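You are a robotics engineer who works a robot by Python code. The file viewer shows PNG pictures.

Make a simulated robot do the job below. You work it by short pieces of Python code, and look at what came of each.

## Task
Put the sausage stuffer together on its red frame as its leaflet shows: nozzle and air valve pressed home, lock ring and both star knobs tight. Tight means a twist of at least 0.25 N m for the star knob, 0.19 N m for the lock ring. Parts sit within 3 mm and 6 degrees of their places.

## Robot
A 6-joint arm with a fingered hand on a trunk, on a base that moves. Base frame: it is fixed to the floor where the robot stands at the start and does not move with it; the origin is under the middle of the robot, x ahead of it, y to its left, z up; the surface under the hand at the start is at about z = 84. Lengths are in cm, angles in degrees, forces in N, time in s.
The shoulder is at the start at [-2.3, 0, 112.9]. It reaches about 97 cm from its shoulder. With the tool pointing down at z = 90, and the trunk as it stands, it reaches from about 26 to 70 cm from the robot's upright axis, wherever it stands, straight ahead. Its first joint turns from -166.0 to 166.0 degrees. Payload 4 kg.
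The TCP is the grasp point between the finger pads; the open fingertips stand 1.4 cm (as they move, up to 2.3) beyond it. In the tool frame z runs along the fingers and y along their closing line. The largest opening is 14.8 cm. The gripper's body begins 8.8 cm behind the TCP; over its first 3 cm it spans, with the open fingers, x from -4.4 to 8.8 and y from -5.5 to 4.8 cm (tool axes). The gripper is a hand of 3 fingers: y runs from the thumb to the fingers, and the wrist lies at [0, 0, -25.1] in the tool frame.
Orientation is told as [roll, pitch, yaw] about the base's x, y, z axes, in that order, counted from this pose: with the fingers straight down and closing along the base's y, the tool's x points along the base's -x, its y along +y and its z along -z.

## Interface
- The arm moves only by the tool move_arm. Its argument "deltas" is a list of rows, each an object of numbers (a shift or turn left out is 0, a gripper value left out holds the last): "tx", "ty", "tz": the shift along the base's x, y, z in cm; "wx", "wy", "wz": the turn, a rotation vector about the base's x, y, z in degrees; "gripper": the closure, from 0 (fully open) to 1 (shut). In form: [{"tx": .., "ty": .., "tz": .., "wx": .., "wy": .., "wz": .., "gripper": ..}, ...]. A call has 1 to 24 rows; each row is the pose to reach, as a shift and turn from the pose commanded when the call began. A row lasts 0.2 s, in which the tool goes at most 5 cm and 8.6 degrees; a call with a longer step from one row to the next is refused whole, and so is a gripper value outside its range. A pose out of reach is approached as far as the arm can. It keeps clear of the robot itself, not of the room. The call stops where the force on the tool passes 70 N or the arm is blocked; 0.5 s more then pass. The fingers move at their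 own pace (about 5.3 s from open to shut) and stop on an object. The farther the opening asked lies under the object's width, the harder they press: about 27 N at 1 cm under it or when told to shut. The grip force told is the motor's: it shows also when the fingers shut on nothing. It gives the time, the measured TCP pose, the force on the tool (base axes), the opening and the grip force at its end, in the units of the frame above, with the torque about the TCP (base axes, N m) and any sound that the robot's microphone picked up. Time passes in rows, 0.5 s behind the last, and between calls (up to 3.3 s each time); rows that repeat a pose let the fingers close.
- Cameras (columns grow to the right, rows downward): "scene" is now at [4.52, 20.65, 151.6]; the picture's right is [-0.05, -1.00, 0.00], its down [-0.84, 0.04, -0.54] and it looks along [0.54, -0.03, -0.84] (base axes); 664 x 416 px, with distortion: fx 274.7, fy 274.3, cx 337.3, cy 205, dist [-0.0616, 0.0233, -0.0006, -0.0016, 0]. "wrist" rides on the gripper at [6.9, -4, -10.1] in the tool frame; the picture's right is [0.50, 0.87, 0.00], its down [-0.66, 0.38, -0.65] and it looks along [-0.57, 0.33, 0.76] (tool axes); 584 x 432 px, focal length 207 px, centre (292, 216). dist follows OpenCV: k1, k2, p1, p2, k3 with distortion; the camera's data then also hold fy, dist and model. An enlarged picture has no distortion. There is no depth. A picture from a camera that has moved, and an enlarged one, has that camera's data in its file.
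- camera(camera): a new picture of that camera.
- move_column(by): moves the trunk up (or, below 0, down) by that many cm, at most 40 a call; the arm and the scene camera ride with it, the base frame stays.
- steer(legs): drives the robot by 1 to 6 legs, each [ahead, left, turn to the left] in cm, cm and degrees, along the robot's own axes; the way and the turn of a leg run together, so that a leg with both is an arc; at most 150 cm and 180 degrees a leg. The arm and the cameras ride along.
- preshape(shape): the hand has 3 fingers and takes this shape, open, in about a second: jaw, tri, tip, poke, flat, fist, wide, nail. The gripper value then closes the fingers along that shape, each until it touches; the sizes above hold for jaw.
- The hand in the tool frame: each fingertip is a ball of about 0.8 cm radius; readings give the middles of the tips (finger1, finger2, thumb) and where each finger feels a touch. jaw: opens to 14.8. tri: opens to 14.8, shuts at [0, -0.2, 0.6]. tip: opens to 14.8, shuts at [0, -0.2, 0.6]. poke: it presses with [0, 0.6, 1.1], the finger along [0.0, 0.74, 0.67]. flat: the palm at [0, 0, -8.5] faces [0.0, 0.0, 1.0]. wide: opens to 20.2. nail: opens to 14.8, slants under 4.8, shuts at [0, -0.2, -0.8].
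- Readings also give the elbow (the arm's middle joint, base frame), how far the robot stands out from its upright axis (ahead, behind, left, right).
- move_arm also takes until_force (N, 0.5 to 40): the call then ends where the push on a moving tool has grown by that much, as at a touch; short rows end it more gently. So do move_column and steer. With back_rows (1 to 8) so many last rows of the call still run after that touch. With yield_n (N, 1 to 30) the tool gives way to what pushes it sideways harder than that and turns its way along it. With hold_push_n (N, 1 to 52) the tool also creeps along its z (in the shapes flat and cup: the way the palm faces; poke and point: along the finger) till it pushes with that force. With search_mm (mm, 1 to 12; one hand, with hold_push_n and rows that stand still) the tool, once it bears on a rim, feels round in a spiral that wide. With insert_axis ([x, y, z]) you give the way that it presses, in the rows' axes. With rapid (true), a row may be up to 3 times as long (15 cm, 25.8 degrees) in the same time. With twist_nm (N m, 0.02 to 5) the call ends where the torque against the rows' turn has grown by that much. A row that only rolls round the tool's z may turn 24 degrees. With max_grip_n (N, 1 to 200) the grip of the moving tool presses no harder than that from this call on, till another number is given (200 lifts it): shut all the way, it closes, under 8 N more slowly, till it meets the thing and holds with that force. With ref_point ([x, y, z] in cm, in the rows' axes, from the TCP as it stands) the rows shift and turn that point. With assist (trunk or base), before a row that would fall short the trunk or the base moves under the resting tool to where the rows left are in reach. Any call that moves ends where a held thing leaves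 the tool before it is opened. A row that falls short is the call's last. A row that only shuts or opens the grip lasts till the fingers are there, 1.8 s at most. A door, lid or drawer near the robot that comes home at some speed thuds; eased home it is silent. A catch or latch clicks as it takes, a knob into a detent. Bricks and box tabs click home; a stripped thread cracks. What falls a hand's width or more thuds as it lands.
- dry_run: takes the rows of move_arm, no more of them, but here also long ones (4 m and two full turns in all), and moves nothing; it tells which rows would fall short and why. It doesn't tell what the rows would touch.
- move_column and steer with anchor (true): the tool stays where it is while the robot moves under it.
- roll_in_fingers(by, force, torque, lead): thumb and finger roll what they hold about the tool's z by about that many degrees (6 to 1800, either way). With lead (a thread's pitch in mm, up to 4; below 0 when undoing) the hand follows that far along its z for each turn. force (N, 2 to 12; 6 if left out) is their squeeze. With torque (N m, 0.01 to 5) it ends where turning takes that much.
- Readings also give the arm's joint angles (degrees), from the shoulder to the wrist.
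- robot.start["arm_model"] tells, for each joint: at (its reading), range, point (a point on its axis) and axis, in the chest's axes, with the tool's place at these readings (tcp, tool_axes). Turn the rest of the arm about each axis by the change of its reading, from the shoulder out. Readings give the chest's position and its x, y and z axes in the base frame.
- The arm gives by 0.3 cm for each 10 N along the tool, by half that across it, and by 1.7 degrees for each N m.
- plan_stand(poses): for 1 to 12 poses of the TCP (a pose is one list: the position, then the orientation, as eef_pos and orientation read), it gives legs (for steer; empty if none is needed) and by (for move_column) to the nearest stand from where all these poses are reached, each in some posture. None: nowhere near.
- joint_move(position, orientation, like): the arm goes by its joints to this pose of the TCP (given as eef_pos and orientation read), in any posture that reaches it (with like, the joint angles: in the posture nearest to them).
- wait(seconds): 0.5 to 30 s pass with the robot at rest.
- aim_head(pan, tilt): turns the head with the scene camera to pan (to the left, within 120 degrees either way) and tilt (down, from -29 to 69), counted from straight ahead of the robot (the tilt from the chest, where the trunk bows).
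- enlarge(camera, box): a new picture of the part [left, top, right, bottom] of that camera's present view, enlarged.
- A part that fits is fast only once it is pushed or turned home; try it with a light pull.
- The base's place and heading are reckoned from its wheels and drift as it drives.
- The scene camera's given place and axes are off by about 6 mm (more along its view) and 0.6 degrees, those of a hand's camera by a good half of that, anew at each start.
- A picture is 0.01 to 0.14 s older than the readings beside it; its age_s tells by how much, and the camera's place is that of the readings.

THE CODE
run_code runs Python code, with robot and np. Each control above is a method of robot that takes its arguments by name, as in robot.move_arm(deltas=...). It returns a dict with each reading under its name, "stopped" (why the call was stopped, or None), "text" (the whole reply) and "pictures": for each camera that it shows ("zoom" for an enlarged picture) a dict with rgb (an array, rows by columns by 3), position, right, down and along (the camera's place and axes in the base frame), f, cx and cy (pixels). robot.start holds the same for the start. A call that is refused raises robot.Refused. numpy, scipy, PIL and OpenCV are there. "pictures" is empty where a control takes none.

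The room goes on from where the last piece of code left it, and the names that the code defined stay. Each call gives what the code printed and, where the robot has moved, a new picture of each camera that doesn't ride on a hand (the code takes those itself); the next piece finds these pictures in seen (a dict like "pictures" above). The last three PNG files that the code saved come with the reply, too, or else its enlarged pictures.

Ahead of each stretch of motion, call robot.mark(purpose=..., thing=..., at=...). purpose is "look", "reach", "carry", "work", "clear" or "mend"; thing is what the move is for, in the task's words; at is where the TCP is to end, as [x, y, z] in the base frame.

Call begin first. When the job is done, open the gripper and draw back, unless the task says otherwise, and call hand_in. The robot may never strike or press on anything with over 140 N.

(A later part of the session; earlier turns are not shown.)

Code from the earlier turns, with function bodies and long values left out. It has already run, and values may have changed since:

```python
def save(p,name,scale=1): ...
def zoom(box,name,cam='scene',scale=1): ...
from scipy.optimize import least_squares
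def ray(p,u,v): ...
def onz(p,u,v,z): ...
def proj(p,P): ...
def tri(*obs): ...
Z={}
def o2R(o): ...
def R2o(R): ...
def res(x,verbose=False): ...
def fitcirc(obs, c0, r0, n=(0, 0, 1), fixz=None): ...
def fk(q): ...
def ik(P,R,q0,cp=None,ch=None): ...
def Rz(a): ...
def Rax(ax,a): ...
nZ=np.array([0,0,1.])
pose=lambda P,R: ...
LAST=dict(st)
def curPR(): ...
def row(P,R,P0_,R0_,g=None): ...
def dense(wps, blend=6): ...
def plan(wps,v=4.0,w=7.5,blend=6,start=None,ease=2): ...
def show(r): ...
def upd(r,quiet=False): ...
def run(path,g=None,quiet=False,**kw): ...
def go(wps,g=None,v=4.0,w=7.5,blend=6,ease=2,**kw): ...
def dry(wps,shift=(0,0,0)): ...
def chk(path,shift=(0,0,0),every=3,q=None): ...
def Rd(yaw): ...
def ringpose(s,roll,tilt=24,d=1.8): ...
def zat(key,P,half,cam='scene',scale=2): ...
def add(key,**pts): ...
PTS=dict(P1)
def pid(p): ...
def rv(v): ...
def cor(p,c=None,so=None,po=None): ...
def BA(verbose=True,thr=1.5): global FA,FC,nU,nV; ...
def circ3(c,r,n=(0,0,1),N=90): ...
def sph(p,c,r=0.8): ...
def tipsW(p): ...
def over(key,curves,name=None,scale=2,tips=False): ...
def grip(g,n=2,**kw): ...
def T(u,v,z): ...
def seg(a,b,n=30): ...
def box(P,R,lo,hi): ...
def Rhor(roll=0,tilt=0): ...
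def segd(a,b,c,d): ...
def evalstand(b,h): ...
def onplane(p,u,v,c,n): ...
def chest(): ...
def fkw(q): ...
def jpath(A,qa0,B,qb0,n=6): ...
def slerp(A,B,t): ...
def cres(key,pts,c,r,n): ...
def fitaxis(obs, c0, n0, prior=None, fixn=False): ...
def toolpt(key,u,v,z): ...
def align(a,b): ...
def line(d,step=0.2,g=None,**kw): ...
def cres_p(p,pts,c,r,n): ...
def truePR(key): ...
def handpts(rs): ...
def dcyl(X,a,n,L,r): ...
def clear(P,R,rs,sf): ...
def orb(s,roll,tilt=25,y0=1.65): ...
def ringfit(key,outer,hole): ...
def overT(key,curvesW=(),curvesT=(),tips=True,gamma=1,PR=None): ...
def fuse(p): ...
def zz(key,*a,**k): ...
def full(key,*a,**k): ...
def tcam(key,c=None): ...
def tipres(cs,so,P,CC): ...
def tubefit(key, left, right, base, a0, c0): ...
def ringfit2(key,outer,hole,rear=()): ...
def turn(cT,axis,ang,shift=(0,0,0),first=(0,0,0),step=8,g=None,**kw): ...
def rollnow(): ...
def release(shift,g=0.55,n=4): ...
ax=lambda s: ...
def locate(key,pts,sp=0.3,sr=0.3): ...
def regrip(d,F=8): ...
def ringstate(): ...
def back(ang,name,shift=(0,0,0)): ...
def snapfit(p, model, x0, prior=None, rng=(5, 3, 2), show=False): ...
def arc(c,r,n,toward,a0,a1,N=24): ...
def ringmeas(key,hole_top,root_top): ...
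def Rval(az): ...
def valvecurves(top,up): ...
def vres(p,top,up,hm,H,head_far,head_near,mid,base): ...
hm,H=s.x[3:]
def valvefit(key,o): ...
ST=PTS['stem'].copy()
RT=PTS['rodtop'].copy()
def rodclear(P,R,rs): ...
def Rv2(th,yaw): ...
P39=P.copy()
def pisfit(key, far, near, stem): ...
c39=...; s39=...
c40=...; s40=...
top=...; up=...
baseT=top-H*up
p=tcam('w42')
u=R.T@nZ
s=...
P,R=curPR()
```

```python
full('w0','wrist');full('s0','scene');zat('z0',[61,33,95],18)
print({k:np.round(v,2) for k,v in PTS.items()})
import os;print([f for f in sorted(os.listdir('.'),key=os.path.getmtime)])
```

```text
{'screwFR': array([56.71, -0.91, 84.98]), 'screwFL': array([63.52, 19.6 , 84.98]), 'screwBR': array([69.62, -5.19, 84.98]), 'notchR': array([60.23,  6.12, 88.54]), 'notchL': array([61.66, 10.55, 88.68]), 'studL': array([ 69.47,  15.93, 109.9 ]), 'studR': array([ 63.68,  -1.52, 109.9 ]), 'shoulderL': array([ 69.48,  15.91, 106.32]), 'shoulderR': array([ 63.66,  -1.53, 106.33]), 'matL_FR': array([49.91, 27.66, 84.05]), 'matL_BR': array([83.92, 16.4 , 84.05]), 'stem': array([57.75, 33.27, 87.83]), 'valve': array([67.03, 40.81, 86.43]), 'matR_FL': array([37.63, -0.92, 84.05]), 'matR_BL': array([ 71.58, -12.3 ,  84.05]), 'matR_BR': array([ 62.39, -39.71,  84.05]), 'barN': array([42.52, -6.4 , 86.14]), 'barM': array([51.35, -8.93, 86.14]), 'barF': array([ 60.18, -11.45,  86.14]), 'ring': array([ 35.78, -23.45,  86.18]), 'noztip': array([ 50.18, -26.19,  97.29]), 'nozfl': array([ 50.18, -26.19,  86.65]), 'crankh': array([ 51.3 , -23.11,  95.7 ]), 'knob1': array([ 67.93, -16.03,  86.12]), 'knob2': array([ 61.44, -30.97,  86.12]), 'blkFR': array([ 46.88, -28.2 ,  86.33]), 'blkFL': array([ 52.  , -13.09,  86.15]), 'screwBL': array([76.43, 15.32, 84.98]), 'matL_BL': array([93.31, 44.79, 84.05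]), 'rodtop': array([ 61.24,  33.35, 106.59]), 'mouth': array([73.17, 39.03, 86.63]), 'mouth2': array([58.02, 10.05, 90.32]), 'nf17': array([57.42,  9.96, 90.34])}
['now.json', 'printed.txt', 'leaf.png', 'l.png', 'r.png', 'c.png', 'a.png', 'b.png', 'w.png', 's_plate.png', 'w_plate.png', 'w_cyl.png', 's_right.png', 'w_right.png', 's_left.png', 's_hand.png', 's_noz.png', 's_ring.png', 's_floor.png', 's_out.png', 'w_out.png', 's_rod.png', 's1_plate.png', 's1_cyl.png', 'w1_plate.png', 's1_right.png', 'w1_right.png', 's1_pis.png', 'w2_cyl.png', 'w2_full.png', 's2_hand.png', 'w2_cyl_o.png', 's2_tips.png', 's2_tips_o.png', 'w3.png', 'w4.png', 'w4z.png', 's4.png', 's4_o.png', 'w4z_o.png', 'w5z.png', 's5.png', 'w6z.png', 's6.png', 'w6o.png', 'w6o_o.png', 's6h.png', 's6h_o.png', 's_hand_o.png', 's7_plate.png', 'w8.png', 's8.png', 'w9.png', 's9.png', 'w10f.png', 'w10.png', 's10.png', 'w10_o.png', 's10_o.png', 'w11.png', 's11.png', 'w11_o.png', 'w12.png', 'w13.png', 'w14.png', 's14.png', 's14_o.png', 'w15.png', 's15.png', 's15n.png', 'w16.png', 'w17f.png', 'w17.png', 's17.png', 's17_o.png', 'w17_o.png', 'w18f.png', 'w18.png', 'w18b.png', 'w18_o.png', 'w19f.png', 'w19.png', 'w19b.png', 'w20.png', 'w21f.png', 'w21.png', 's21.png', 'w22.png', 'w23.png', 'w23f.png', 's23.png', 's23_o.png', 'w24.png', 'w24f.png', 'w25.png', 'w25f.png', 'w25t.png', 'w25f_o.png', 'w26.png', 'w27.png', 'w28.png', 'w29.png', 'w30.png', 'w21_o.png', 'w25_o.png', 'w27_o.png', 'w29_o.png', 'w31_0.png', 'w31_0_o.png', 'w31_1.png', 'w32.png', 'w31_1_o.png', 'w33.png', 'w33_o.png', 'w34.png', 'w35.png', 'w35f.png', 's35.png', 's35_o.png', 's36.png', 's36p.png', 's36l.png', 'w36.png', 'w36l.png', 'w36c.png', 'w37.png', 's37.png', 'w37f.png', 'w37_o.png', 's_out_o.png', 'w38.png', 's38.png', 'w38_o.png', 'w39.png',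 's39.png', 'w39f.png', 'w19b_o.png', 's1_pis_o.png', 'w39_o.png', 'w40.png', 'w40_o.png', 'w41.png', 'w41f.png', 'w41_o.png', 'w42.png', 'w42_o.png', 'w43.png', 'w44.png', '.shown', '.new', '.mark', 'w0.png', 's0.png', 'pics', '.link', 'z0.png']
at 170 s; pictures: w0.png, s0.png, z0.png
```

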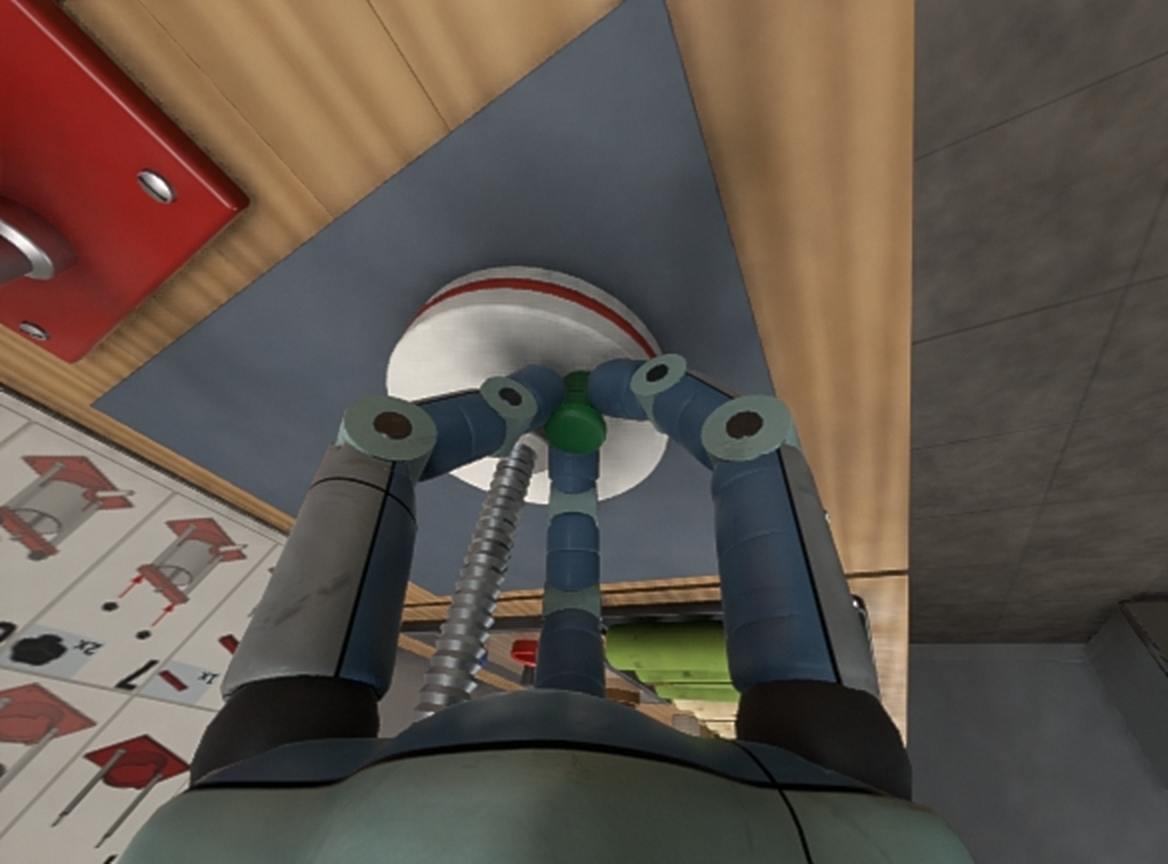

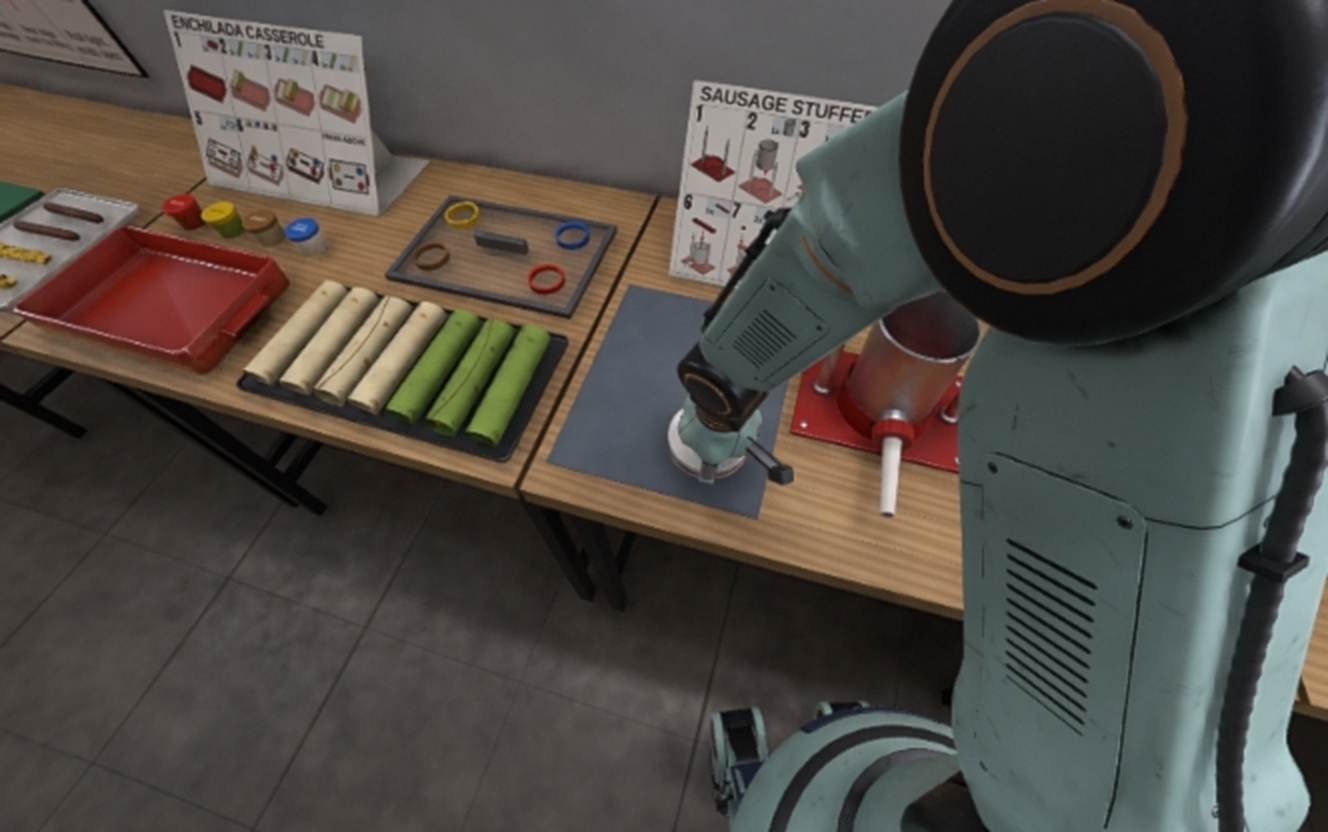

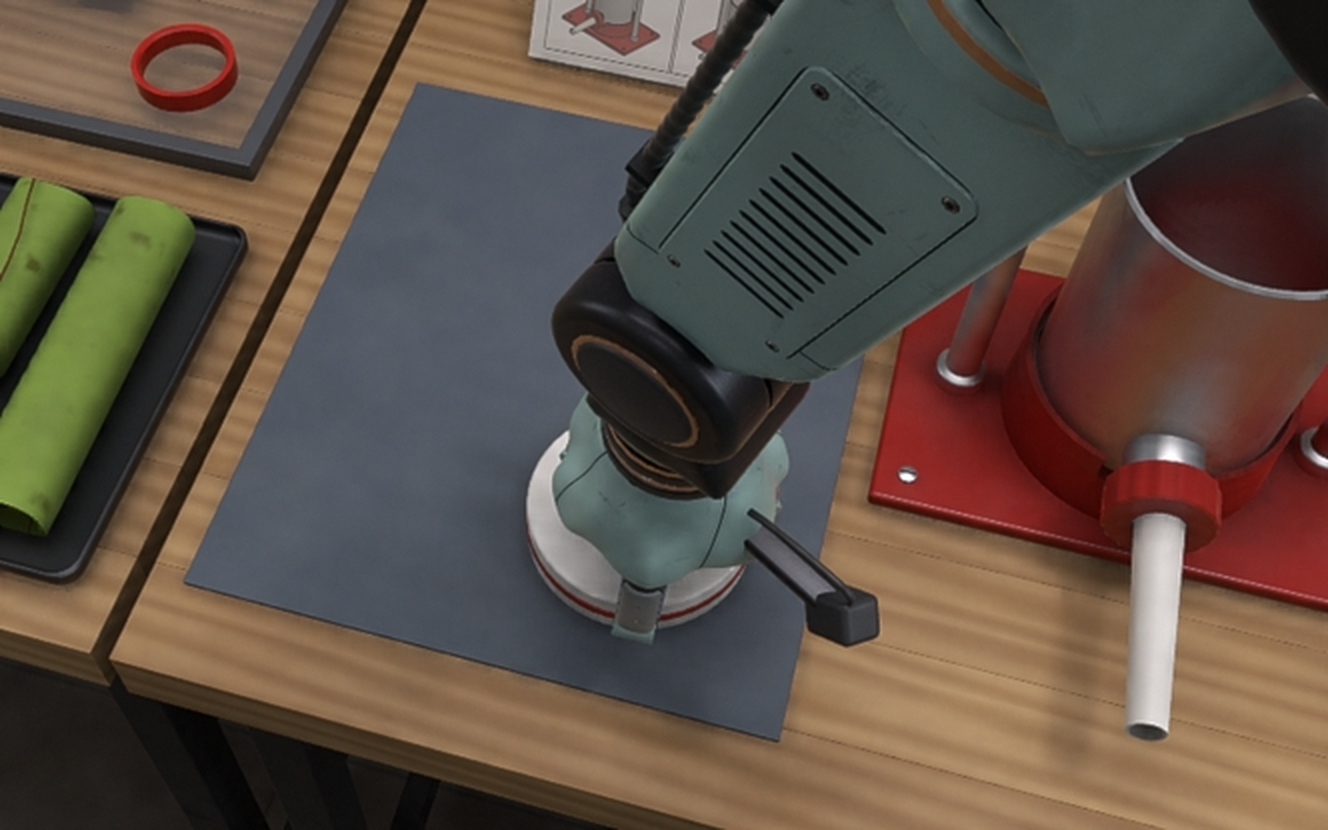

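View /workdir/runs/start0/leaf.png

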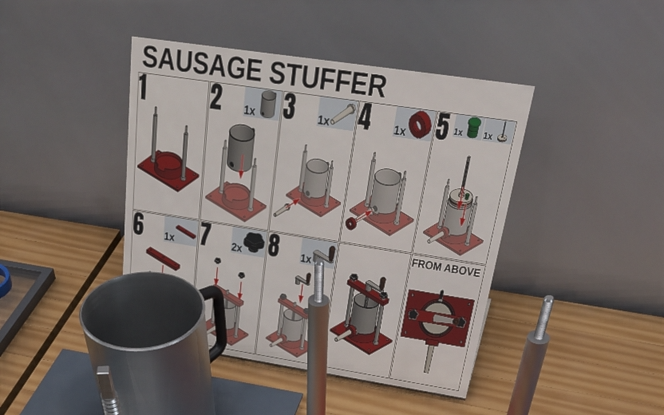

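View /workdir/runs/start0/w36l.png

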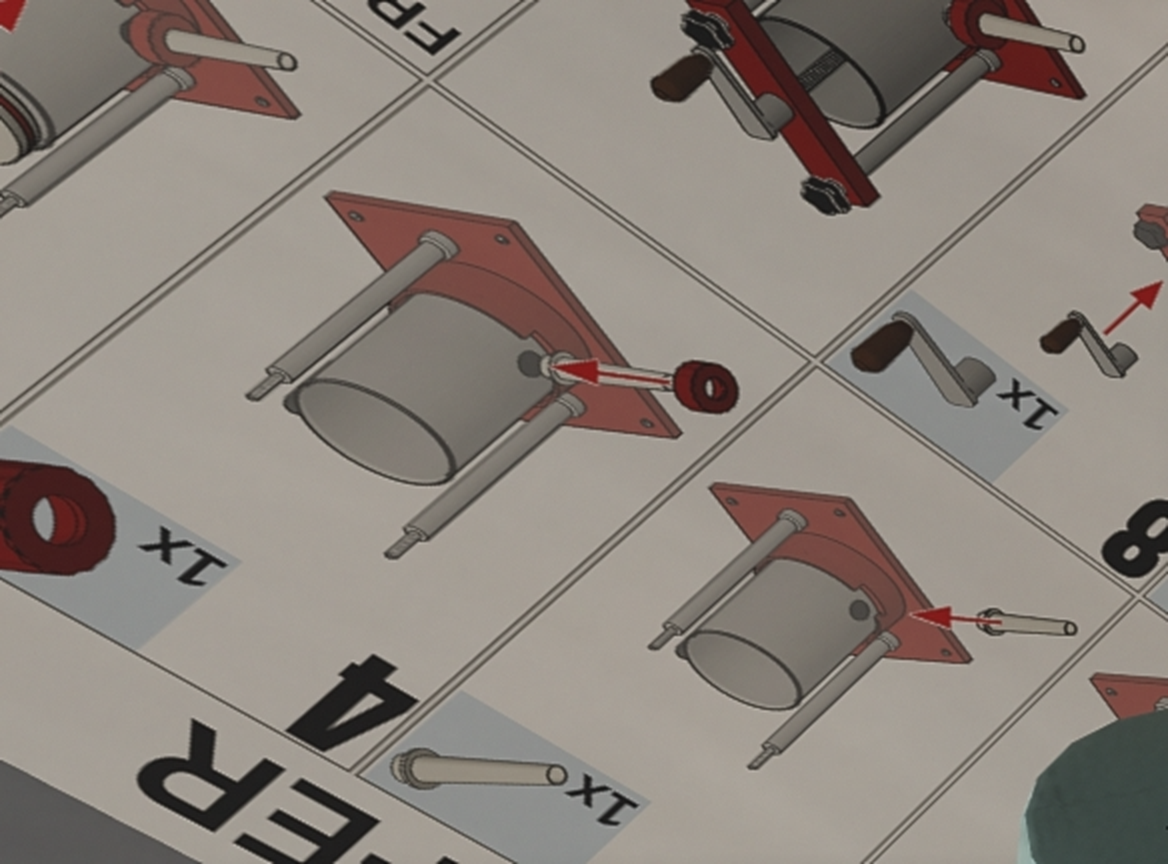

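View /workdir/runs/start0/s36l.png

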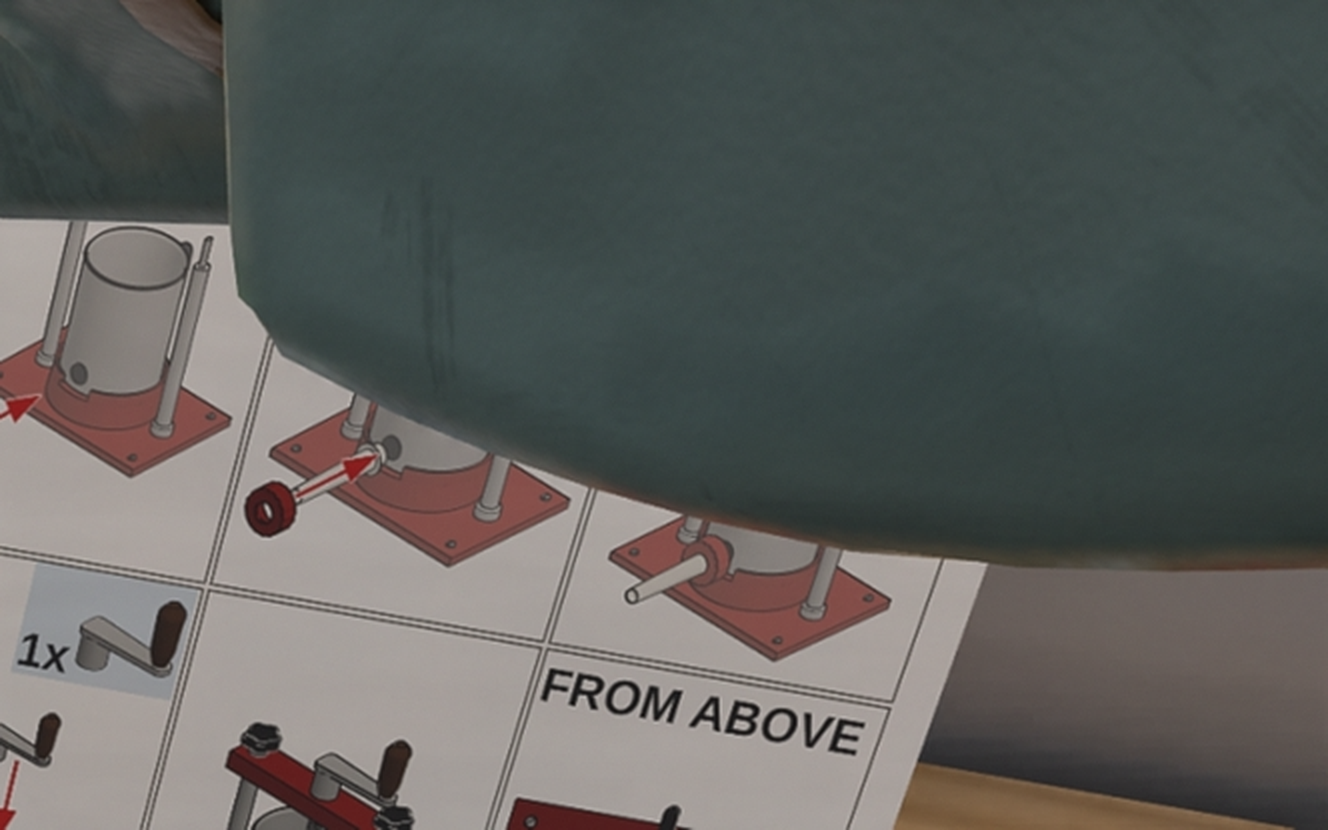

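```python
P,R=curPR();print(RT,P,R[:,2])
for y0 in (-20,-50):
    wps=[(P-R[:,2]*4+[-.2,0,0],R),(np.array([54.0,33.0,100]),slerp(R,Rd(13),.3)),(np.array([54.5,33.0,110]),Rd(13)),(np.array([61.22,33.35,110.5]),Rd(y0))]
    path=plan(wps,v=3,blend=3)
    chk(path,every=4)
for p_,r_ in path: print(np.round(p_,1),np.round(R2o(r_)),rodclear(p_,r_,[2.3]*3))
for y in (50,20):
    q=chk(plan([(np.array([61.22,33.35,122]),Rd(y-70)),(np.array([59,15,123]),Rd(y-20)),(T(0,0,123),Rd(y)),(T(0,0,106.5),Rd(y))]),every=6);print()
```

```text
[ 61.223  33.33  106.578] [57.56 33.13 88.84] [ 0.191 -0.001 -0.982]
   0 [57.3 33.1 89.9] [-22.  21.   0. 128. -26.  16. -56.] 0.0
   4 [ 54.3  33.  100.2] [-24.   6.   0. 127. -11.  34. -70.] 0.0
   8 [ 55.8  33.1 109.8] [-22.   3.   0. 111.  -3.  59. -74.] 0.0
   12 [ 60.7  33.3 110.5] [-20.   9.   0. 101.  -3.  63. -51.] 0.0
   13 [ 61.2  33.4 110.5] [-19.  10.   0. 100.  -3.  63. -49.] 0.0
   0 [57.3 33.1 90. ] [-22.  21.   0. 128. -26.  16. -56.] 0.0
   4 [ 54.2  33.  100.4] [-24.   5.   0. 127. -11.  35. -71.] 0.0
   8 [ 55.6  33.1 109.6] [-22.   3.   0. 112.  -3.  59. -73.] 0.0
   12 [ 58.2  33.2 110.3] [-21.   6.   0. 106.  -3.  61. -46.] 0.0
   16 [ 61.   33.3 110.5] [-20.   9.   0. 101.  -3.  63. -21.] 0.0
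   17 [ 61.2  33.4 110.5] [-19.  10.   0. 100.  -3.  63. -19.] 0.0
[57.3 33.1 90. ] [ -3. -11.  13.] [ 1.01  0.5   0.22 10.73]
[56.7 33.1 92.2] [ -3. -11.  13.] [ 1.41  1.07  0.79 11.25]
[55.8 33.1 94.9] [ -2. -10.  13.] [ 2.01  1.78  1.51 11.92]
[54.9 33.  97.6] [-2. -9. 13.] [ 2.67  2.56  2.31 12.65]
[ 54.2  33.  100.4] [-2. -7. 13.] [ 3.03  4.14  3.97 13.45]
[ 54.2  33.  103.2] [-1. -5. 13.] [ 3.03  6.11  6.   14.21]
[ 54.3  33.  106.1] [-1. -3. 13.] [ 3.15  8.4   8.32 15.3 ]
[ 54.9  33.  108.9] [-0. -1. 13.] [ 3.64 10.69 10.64 16.48]
[ 55.6  33.1 109.6] [0. 0. 7.] [ 3.29 11.28 11.25 16.67]
[ 56.1  33.1 109.9] [0. 0. 0.] [ 2.94 11.53 11.52 16.69]
[ 56.7  33.1 110.1] [ 0.  0. -7.] [ 2.62 11.71 11.71 16.55]
[ 57.4  33.2 110.2] [  0.   0. -14.] [ 2.37 11.83 11.83 16.25]
[ 58.2  33.2 110.3] [  0.   0. -21.] [ 2.28 11.88 11.88 15.84]
[ 58.9  33.2 110.3] [  0.   0. -29.] [ 2.33 11.94 11.94 15.43]
[ 59.7  33.3 110.4] [  0.   0. -36.] [ 2.39 12.   12.   15.03]
[ 60.5  33.3 110.4] [  0.   0. -43.] [ 2.56 12.05 12.05 14.66]
[ 61.   33.3 110.5] [  0.   0. -48.] [ 2.75 12.09 12.09 14.44]
[ 61.2  33.4 110.5] [  0.   0. -50.] [ 2.87 12.11 12.11 14.33]
   0 [57.7 33.1 90.4] [-22.  21.   0. 126. -23.  18. -58.] 0.0
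   6 [ 60.2  33.3 112.4] [-21.   5.   0. 103.  -5.  62. -56.] 0.0
   12 [ 60.   23.4 122.5] [ -7.   0.   0.  92.  -1.  81. -89.] 0.0
   18 [ 65.6   8.2 121.5] [  14.   11.    0.   80.    2.   82. -153.] 0.0
   23 [ 66.6   7.2 106.5] [  14.   17.    0.   95.    2.   60. -154.] 0.0

   0 [57.7 33.1 90.4] [-22.  21.   0. 126. -24.  18. -56.] 0.0
   6 [ 60.2  33.3 112.4] [-21.   6.   0. 102.  -6.  63. -34.] 0.0
   12 [ 60.1  24.  122.5] [ -8.   1.   0.  91.  -1.  81. -57.] 0.0
   18 [ 65.5   8.3 121.7] [  13.   10.    0.   80.    2.   83. -122.] 0.0
   23 [ 66.6   7.2 106.5] [  14.   17.    0.   95.    2.   60. -124.] 0.0
at 170 s; pictures: none, as the robot has not moved
```

```python
P,R=curPR()
robot.mark(purpose='clear',thing='air valve',at=[54.3,33.0,100.0])
r=upd(robot.move_arm(deltas=[{'gripper':0.81}]*1+[row(P-R[:,2]*d,R,P,R,0.81) for d in (0.3,0.9,1.8,3.0,4.2)]))
full('w45','wrist')
```

```text
t: 171.8 | eef_pos: [56.93, 32.96, 92.99] | orientation: [-2.6, -10.8, 13.3] | contact_force: [-0.8, 0.0, 0.8] | ft_torque: [0.0, -0.03, -0.02] | grip_width: 2.94 | finger_force: 0.2 | fingertips: [[1.88, 1.11, 0.6], [-1.85, 1.13, 0.6], [0.03, -2.17, 0.64]] | joint angles: [-22.6, 15.9, 0.0, 128.2, -21.5, 19.9, -60.7] | joints allow a turn about the tool's z of: [230.0, -110.0]
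at 172 s; pictures: scene, w45.png
```

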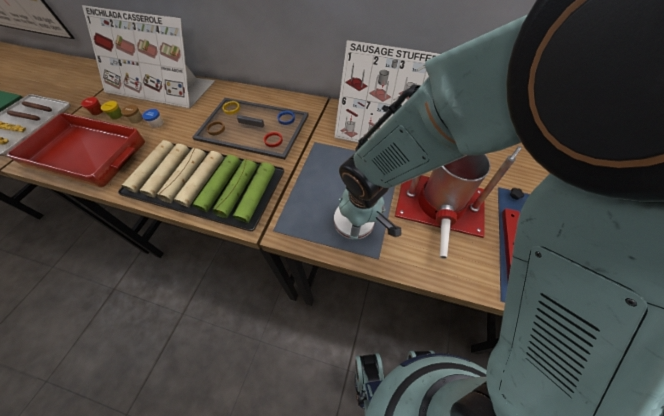

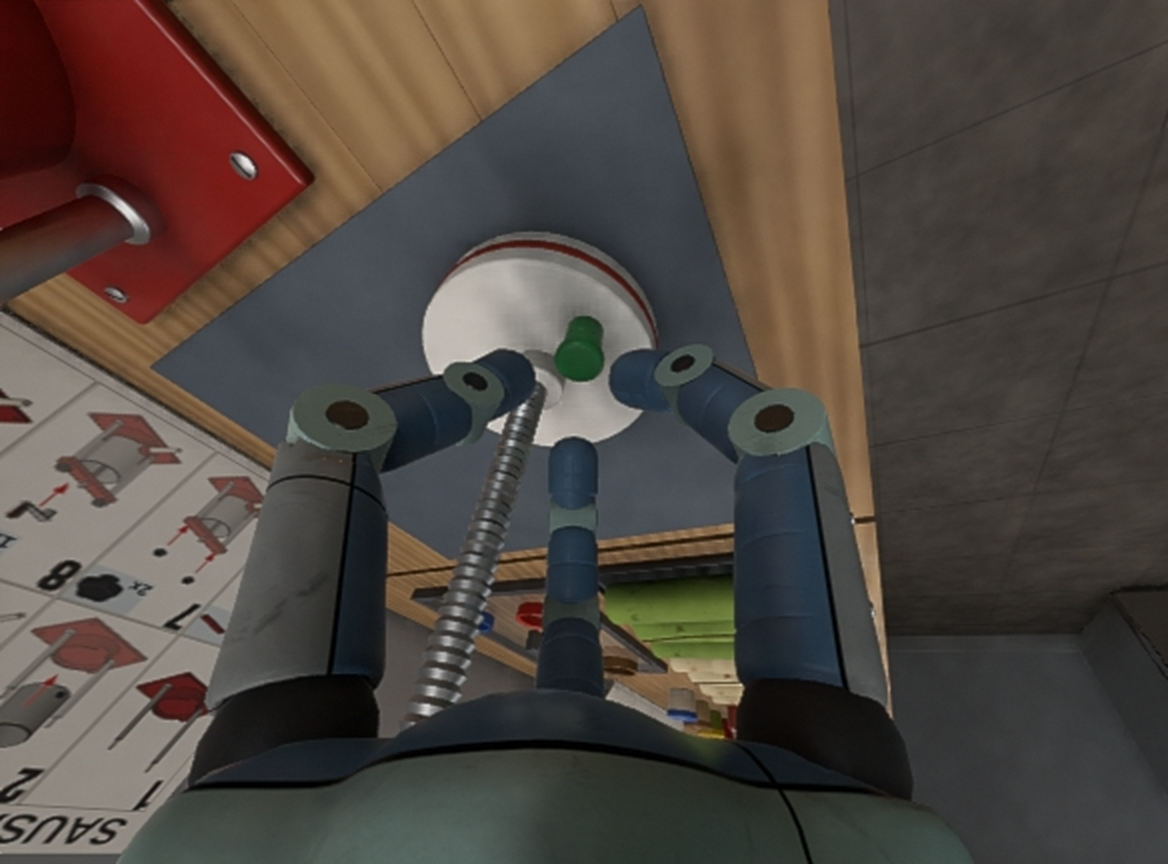

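```python
zz('w45z',[200,105,345,230],'wrist')
P,R=curPR()
robot.mark(purpose='reach',thing='piston',at=[61.22,33.35,103.0])
wps=[(np.array([55.0,33.0,100]),slerp(R,Rd(5),.4)),(np.array([55.5,33.1,109.5]),Rd(-5)),(np.array([61.22,33.35,110.5]),Rd(-20)),(np.array([61.22,33.35,108.6]),Rd(-20))]
path=plan(wps,v=3,blend=3)
cl=np.array([rodclear(p_,r_,[2.6]*3) for p_,r_ in path]);print(cl.min(0))
if cl.min()>0.9:
    r=run(path,0.76)
    full('w46f','wrist');zz('w46',[190,110,390,270],'wrist')
```

```text
[ 1.32  1.1   0.79 11.33]
at 172 s; pictures: w45z.png
```

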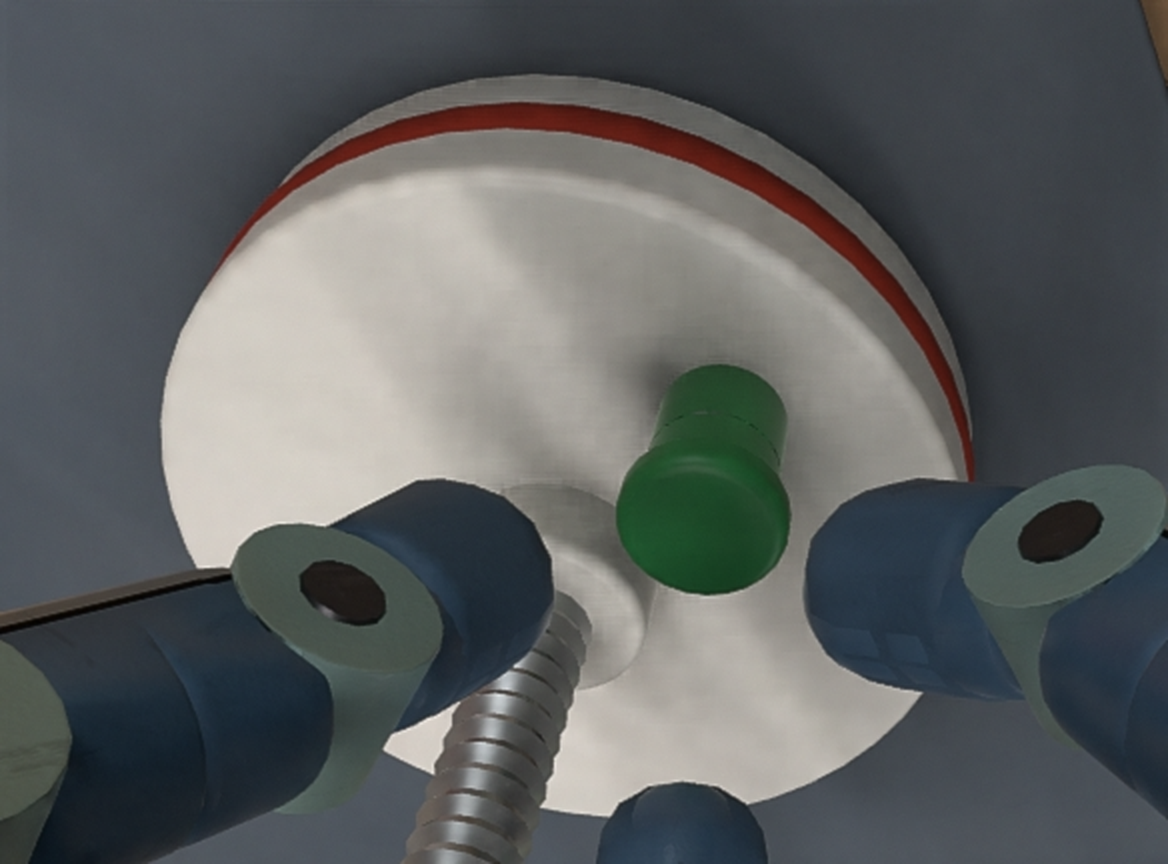

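```python
print(cl[:4])
r=run(path,0.76)
full('w46f','wrist');zz('w46',[190,90,390,250],'wrist');zat('s46',[61.2,33.3,97],15)
```

```text
[[ 1.32  1.1   0.79 11.33]
 [ 1.67  1.5   1.18 11.71]
 [ 1.98  2.61  2.38 12.33]
 [ 1.7   4.8   4.67 13.22]]
t: 174.2 | eef_pos: [61.18, 33.55, 108.52] | orientation: [0.0, 0.0, -20.0] | contact_force: [-0.4, -0.5, -0.3] | ft_torque: [-0.01, -0.01, 0.0] | grip_width: 3.62 | finger_force: 0.0 | fingertips: [[2.14, 1.31, 0.54], [-2.25, 1.33, 0.6], [0.0, -2.6, 0.59]] | joint angles: [-19.6, 10.6, 0.0, 102.2, -2.9, 60.5, -48.5] | joints allow a turn about the tool's z of: [220.0, -120.0]
at 174 s; pictures: scene, w46f.png, w46.png, s46.png
```

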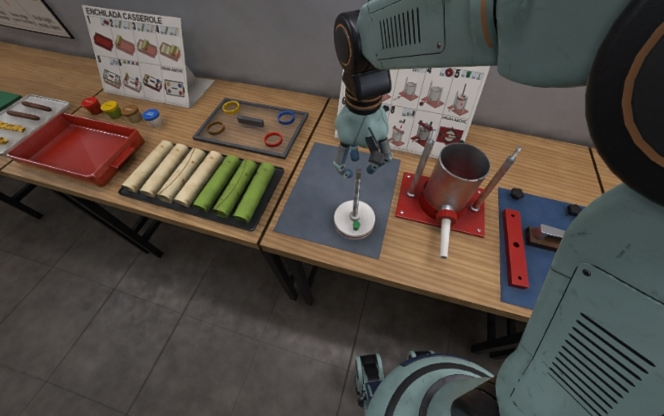

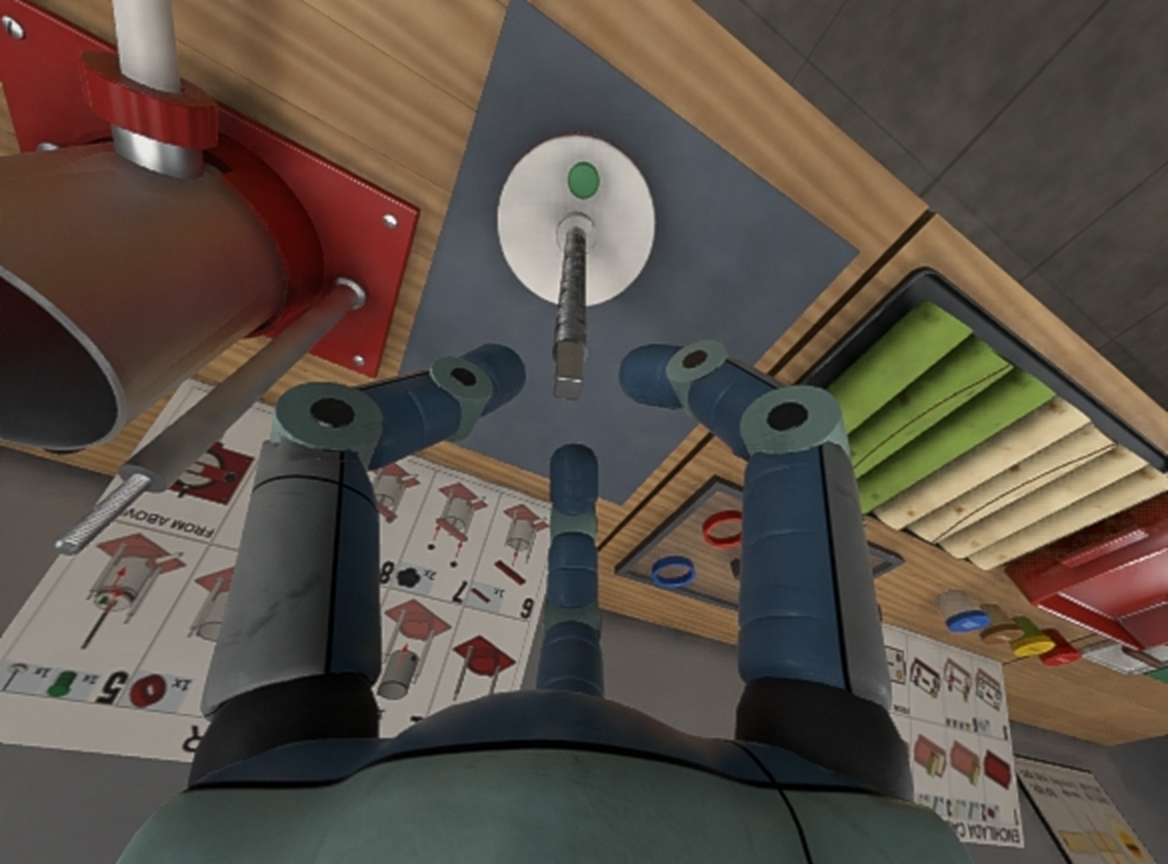

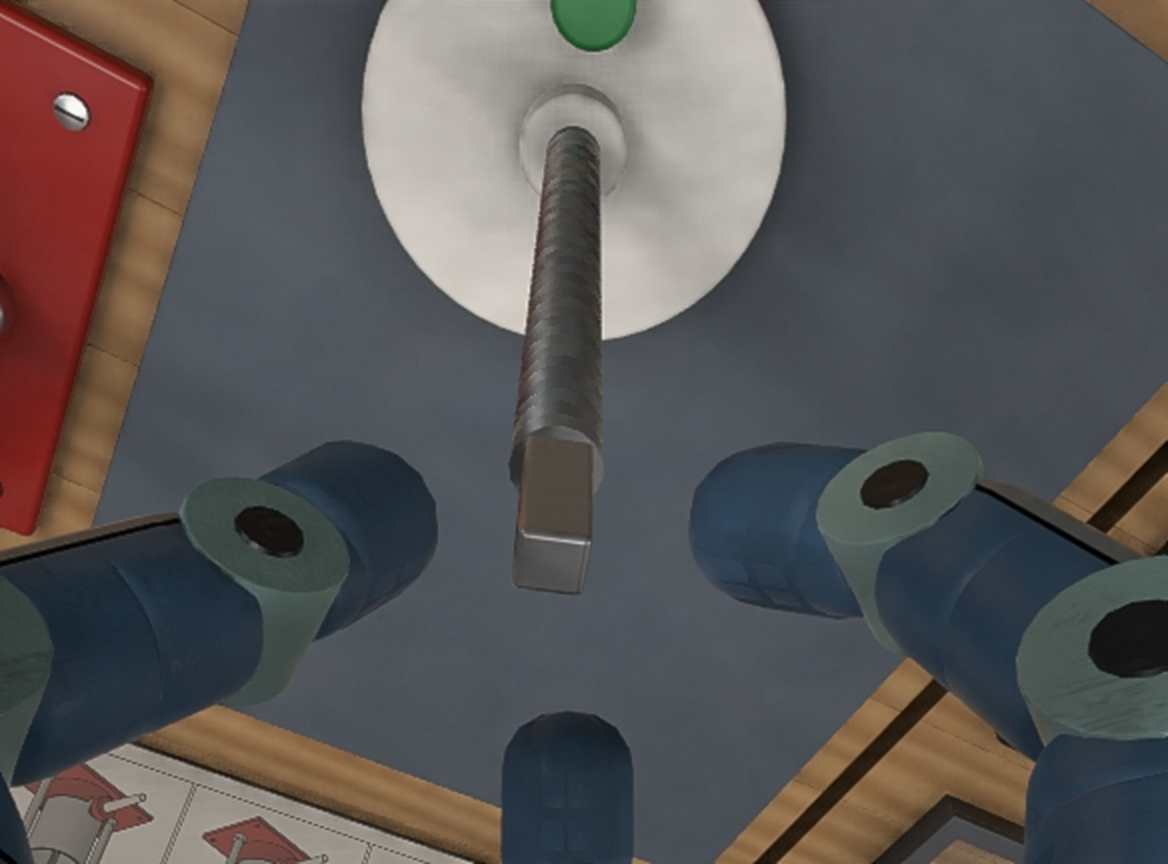

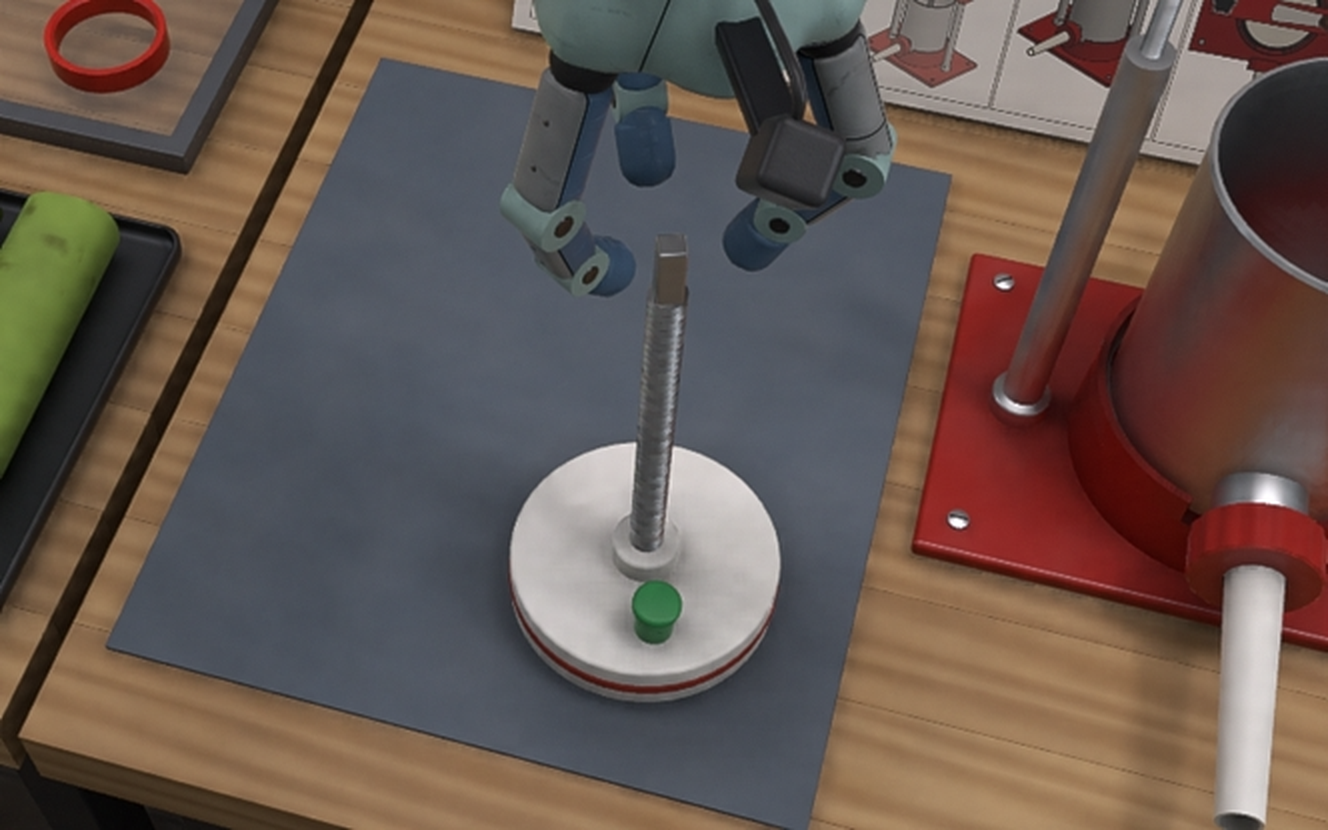

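```python
zz('w46p',[225,55,355,160],'wrist')
zz('w46l',[0,240,130,365],'wrist')
zz('s46l',[420,70,490,160],'scene')
```

```text
at 174 s; pictures: w46p.png, w46l.png, s46l.png
```

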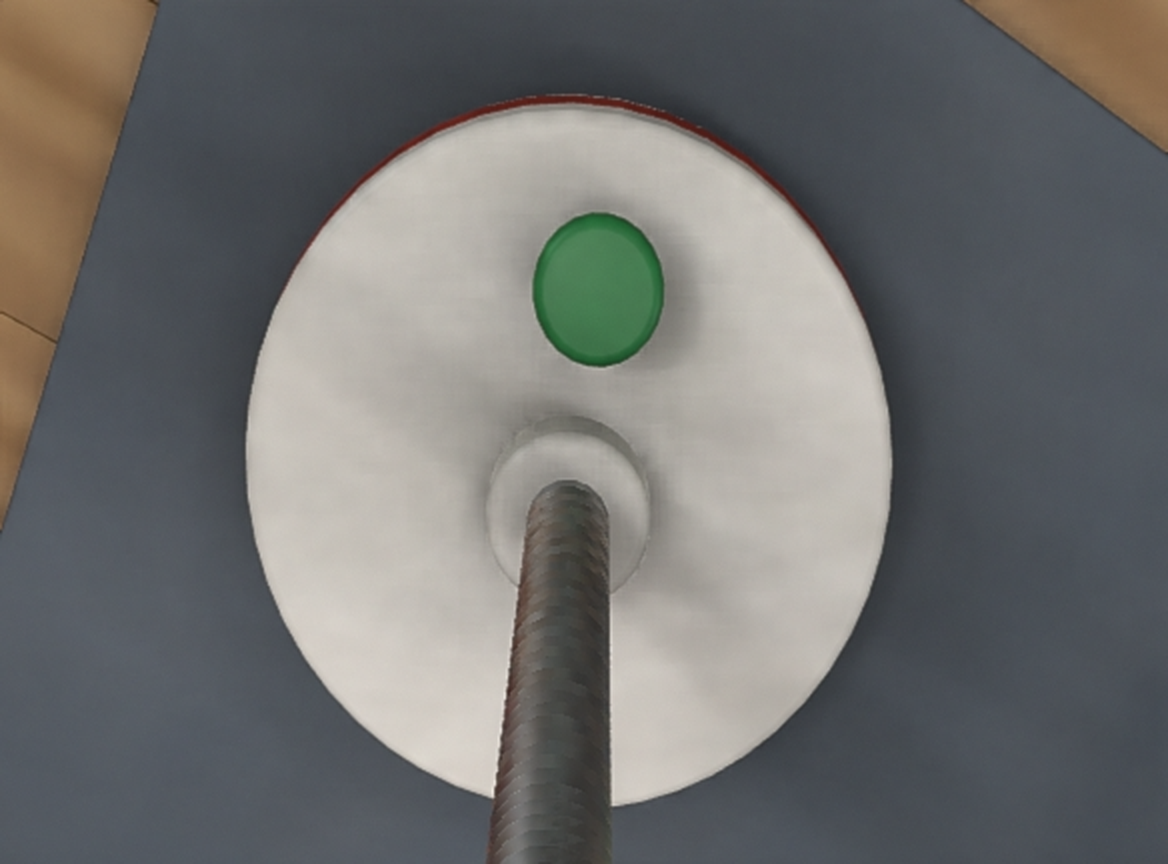

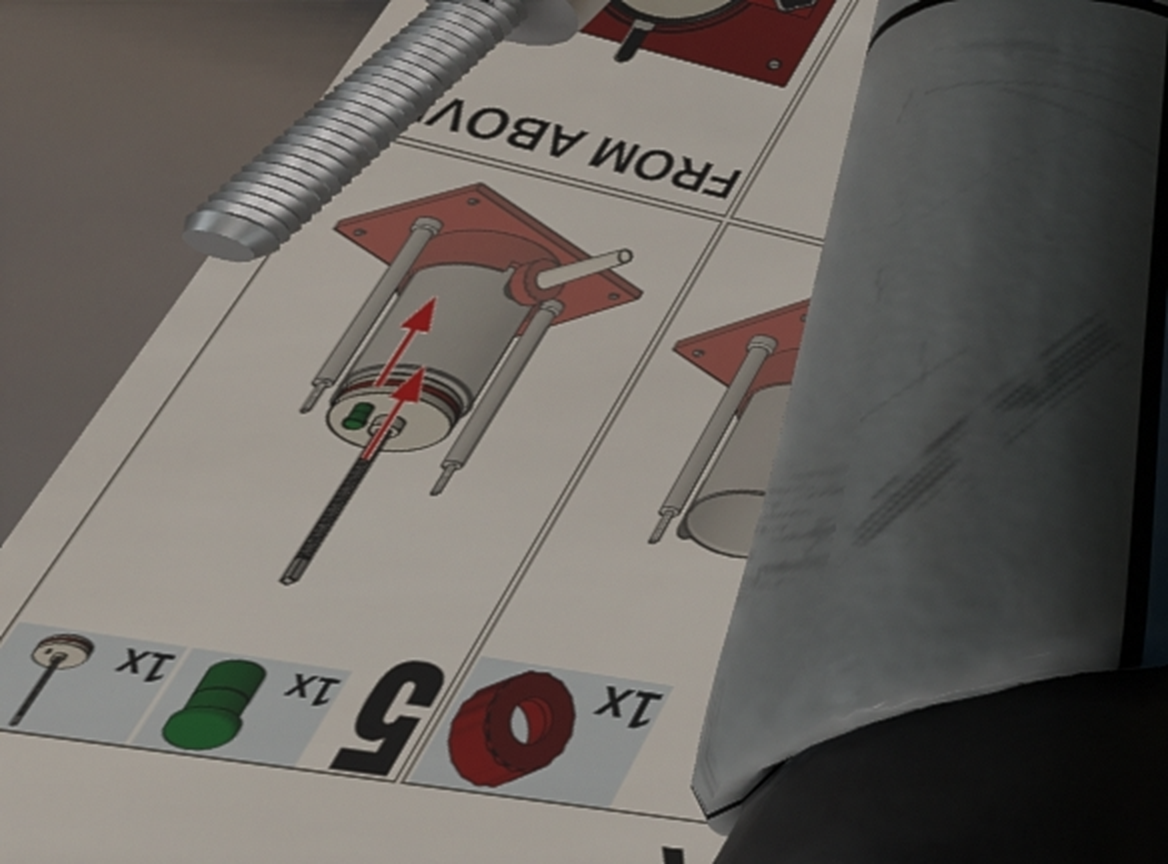

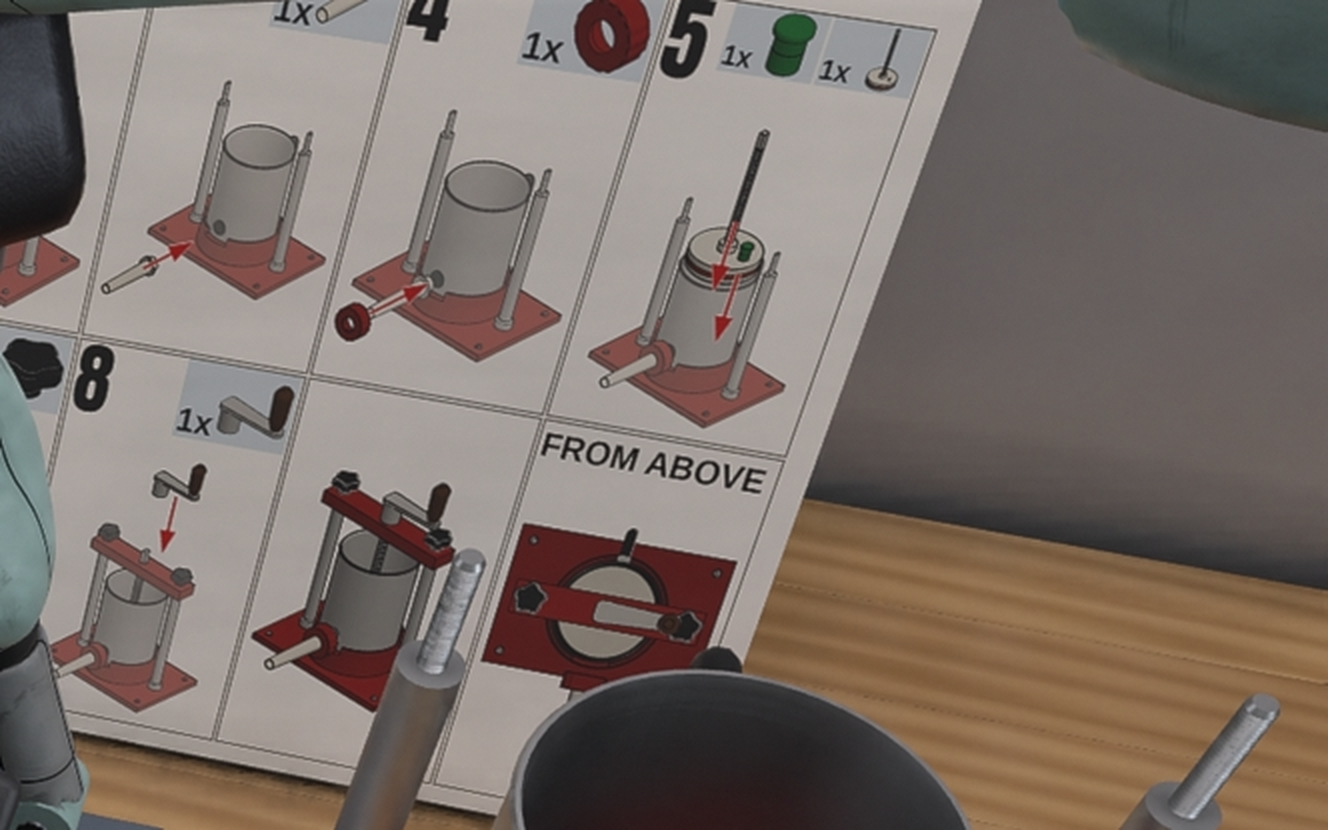

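```python
P,R=curPR()
t=tcam('w46');p=cor(Z['w46'])
sq=[(516,528),(592,537),(585,593),(513,585)]
zt=P[2]-106.55
ct=np.array([onz(t,u/2,v/2,zt) for u,v in sq]);print(ct,ct.mean(0))
cw=np.array([onz(p,u/2,v/2,106.55) for u,v in sq]);print(cw,cw.mean(0))
for i in range(4):
    d=cw[(i+1)%4]-cw[i];print(np.linalg.norm(d),np.degrees(np.arctan2(d[1],d[0])))
x,res=fitcirc([('w46p',[(246,455),(891,465),(570,105),(620,805),(300,265),(290,625),(850,620),(400,750),(750,750)])],[61.2,33.3,87],5.6,fixz=86.9);print(x,res)
xv,res=fitcirc([('w46p',[(533,288),(664,290),(598,212),(598,367)])],[57.7,33.3,89],1,fixz=89.3);print(xv,res)
d=xv[:2]-x[:2];print(np.degrees(np.arctan2(d[1],d[0]))%360,np.hypot(*d))
x,res=fitcirc([('s46',[(510,555),(781,565),(630,443),(645,676),(545,483),(745,480)])],[61.2,33.3,87],5.6,fixz=86.9);print(x,res)
xv,res=fitcirc([('s46',[(632,604),(682,606),(657,581),(657,627)])],[57.7,33.3,89],1,fixz=89.3);print(xv,res)
d=xv[:2]-x[:2];print(np.degrees(np.arctan2(d[1],d[0]))%360,np.hypot(*d))
print(onz(cor(Z['s46']),671/2,244/2,106.55))
```

```text
[[-0.047 -0.702  1.97 ]
 [ 0.326  0.202  1.97 ]
 [-0.485  0.567  1.97 ]
 [-0.855 -0.321  1.97 ]] [-0.265 -0.063  1.97 ]
[[ 60.964  32.797 106.55 ]
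 [ 60.921  33.776 106.55 ]
 [ 61.81   33.842 106.55 ]
 [ 61.855  32.878 106.55 ]] [ 61.387  33.323 106.55 ]
0.9795828412581087 92.50346871263446
0.8909268788963443 4.246000219737198
0.9646905106046328 -87.2966829289056
0.8948654092069809 -174.80705814139168
[61.35  33.273 86.9    5.543] [ 0.02  0.01  0.04  0.06 -0.03 -0.02 -0.09 -0.03  0.04]
[57.804 33.156 89.3    0.99 ] [-0.01 -0.01  0.01  0.01]
181.8892890265765 3.5478189581465593
[61.157 33.306 86.9    5.585] [ 0.08 -0.04  0.01 -0.01 -0.09  0.06]
[57.535 33.26  89.3    1.003] [-0.02 -0.02  0.02  0.02]
180.7294253137554 3.622292626656944
[ 61.353  33.376 106.55 ]
at 174 s; pictures: none, as the robot has not moved
```

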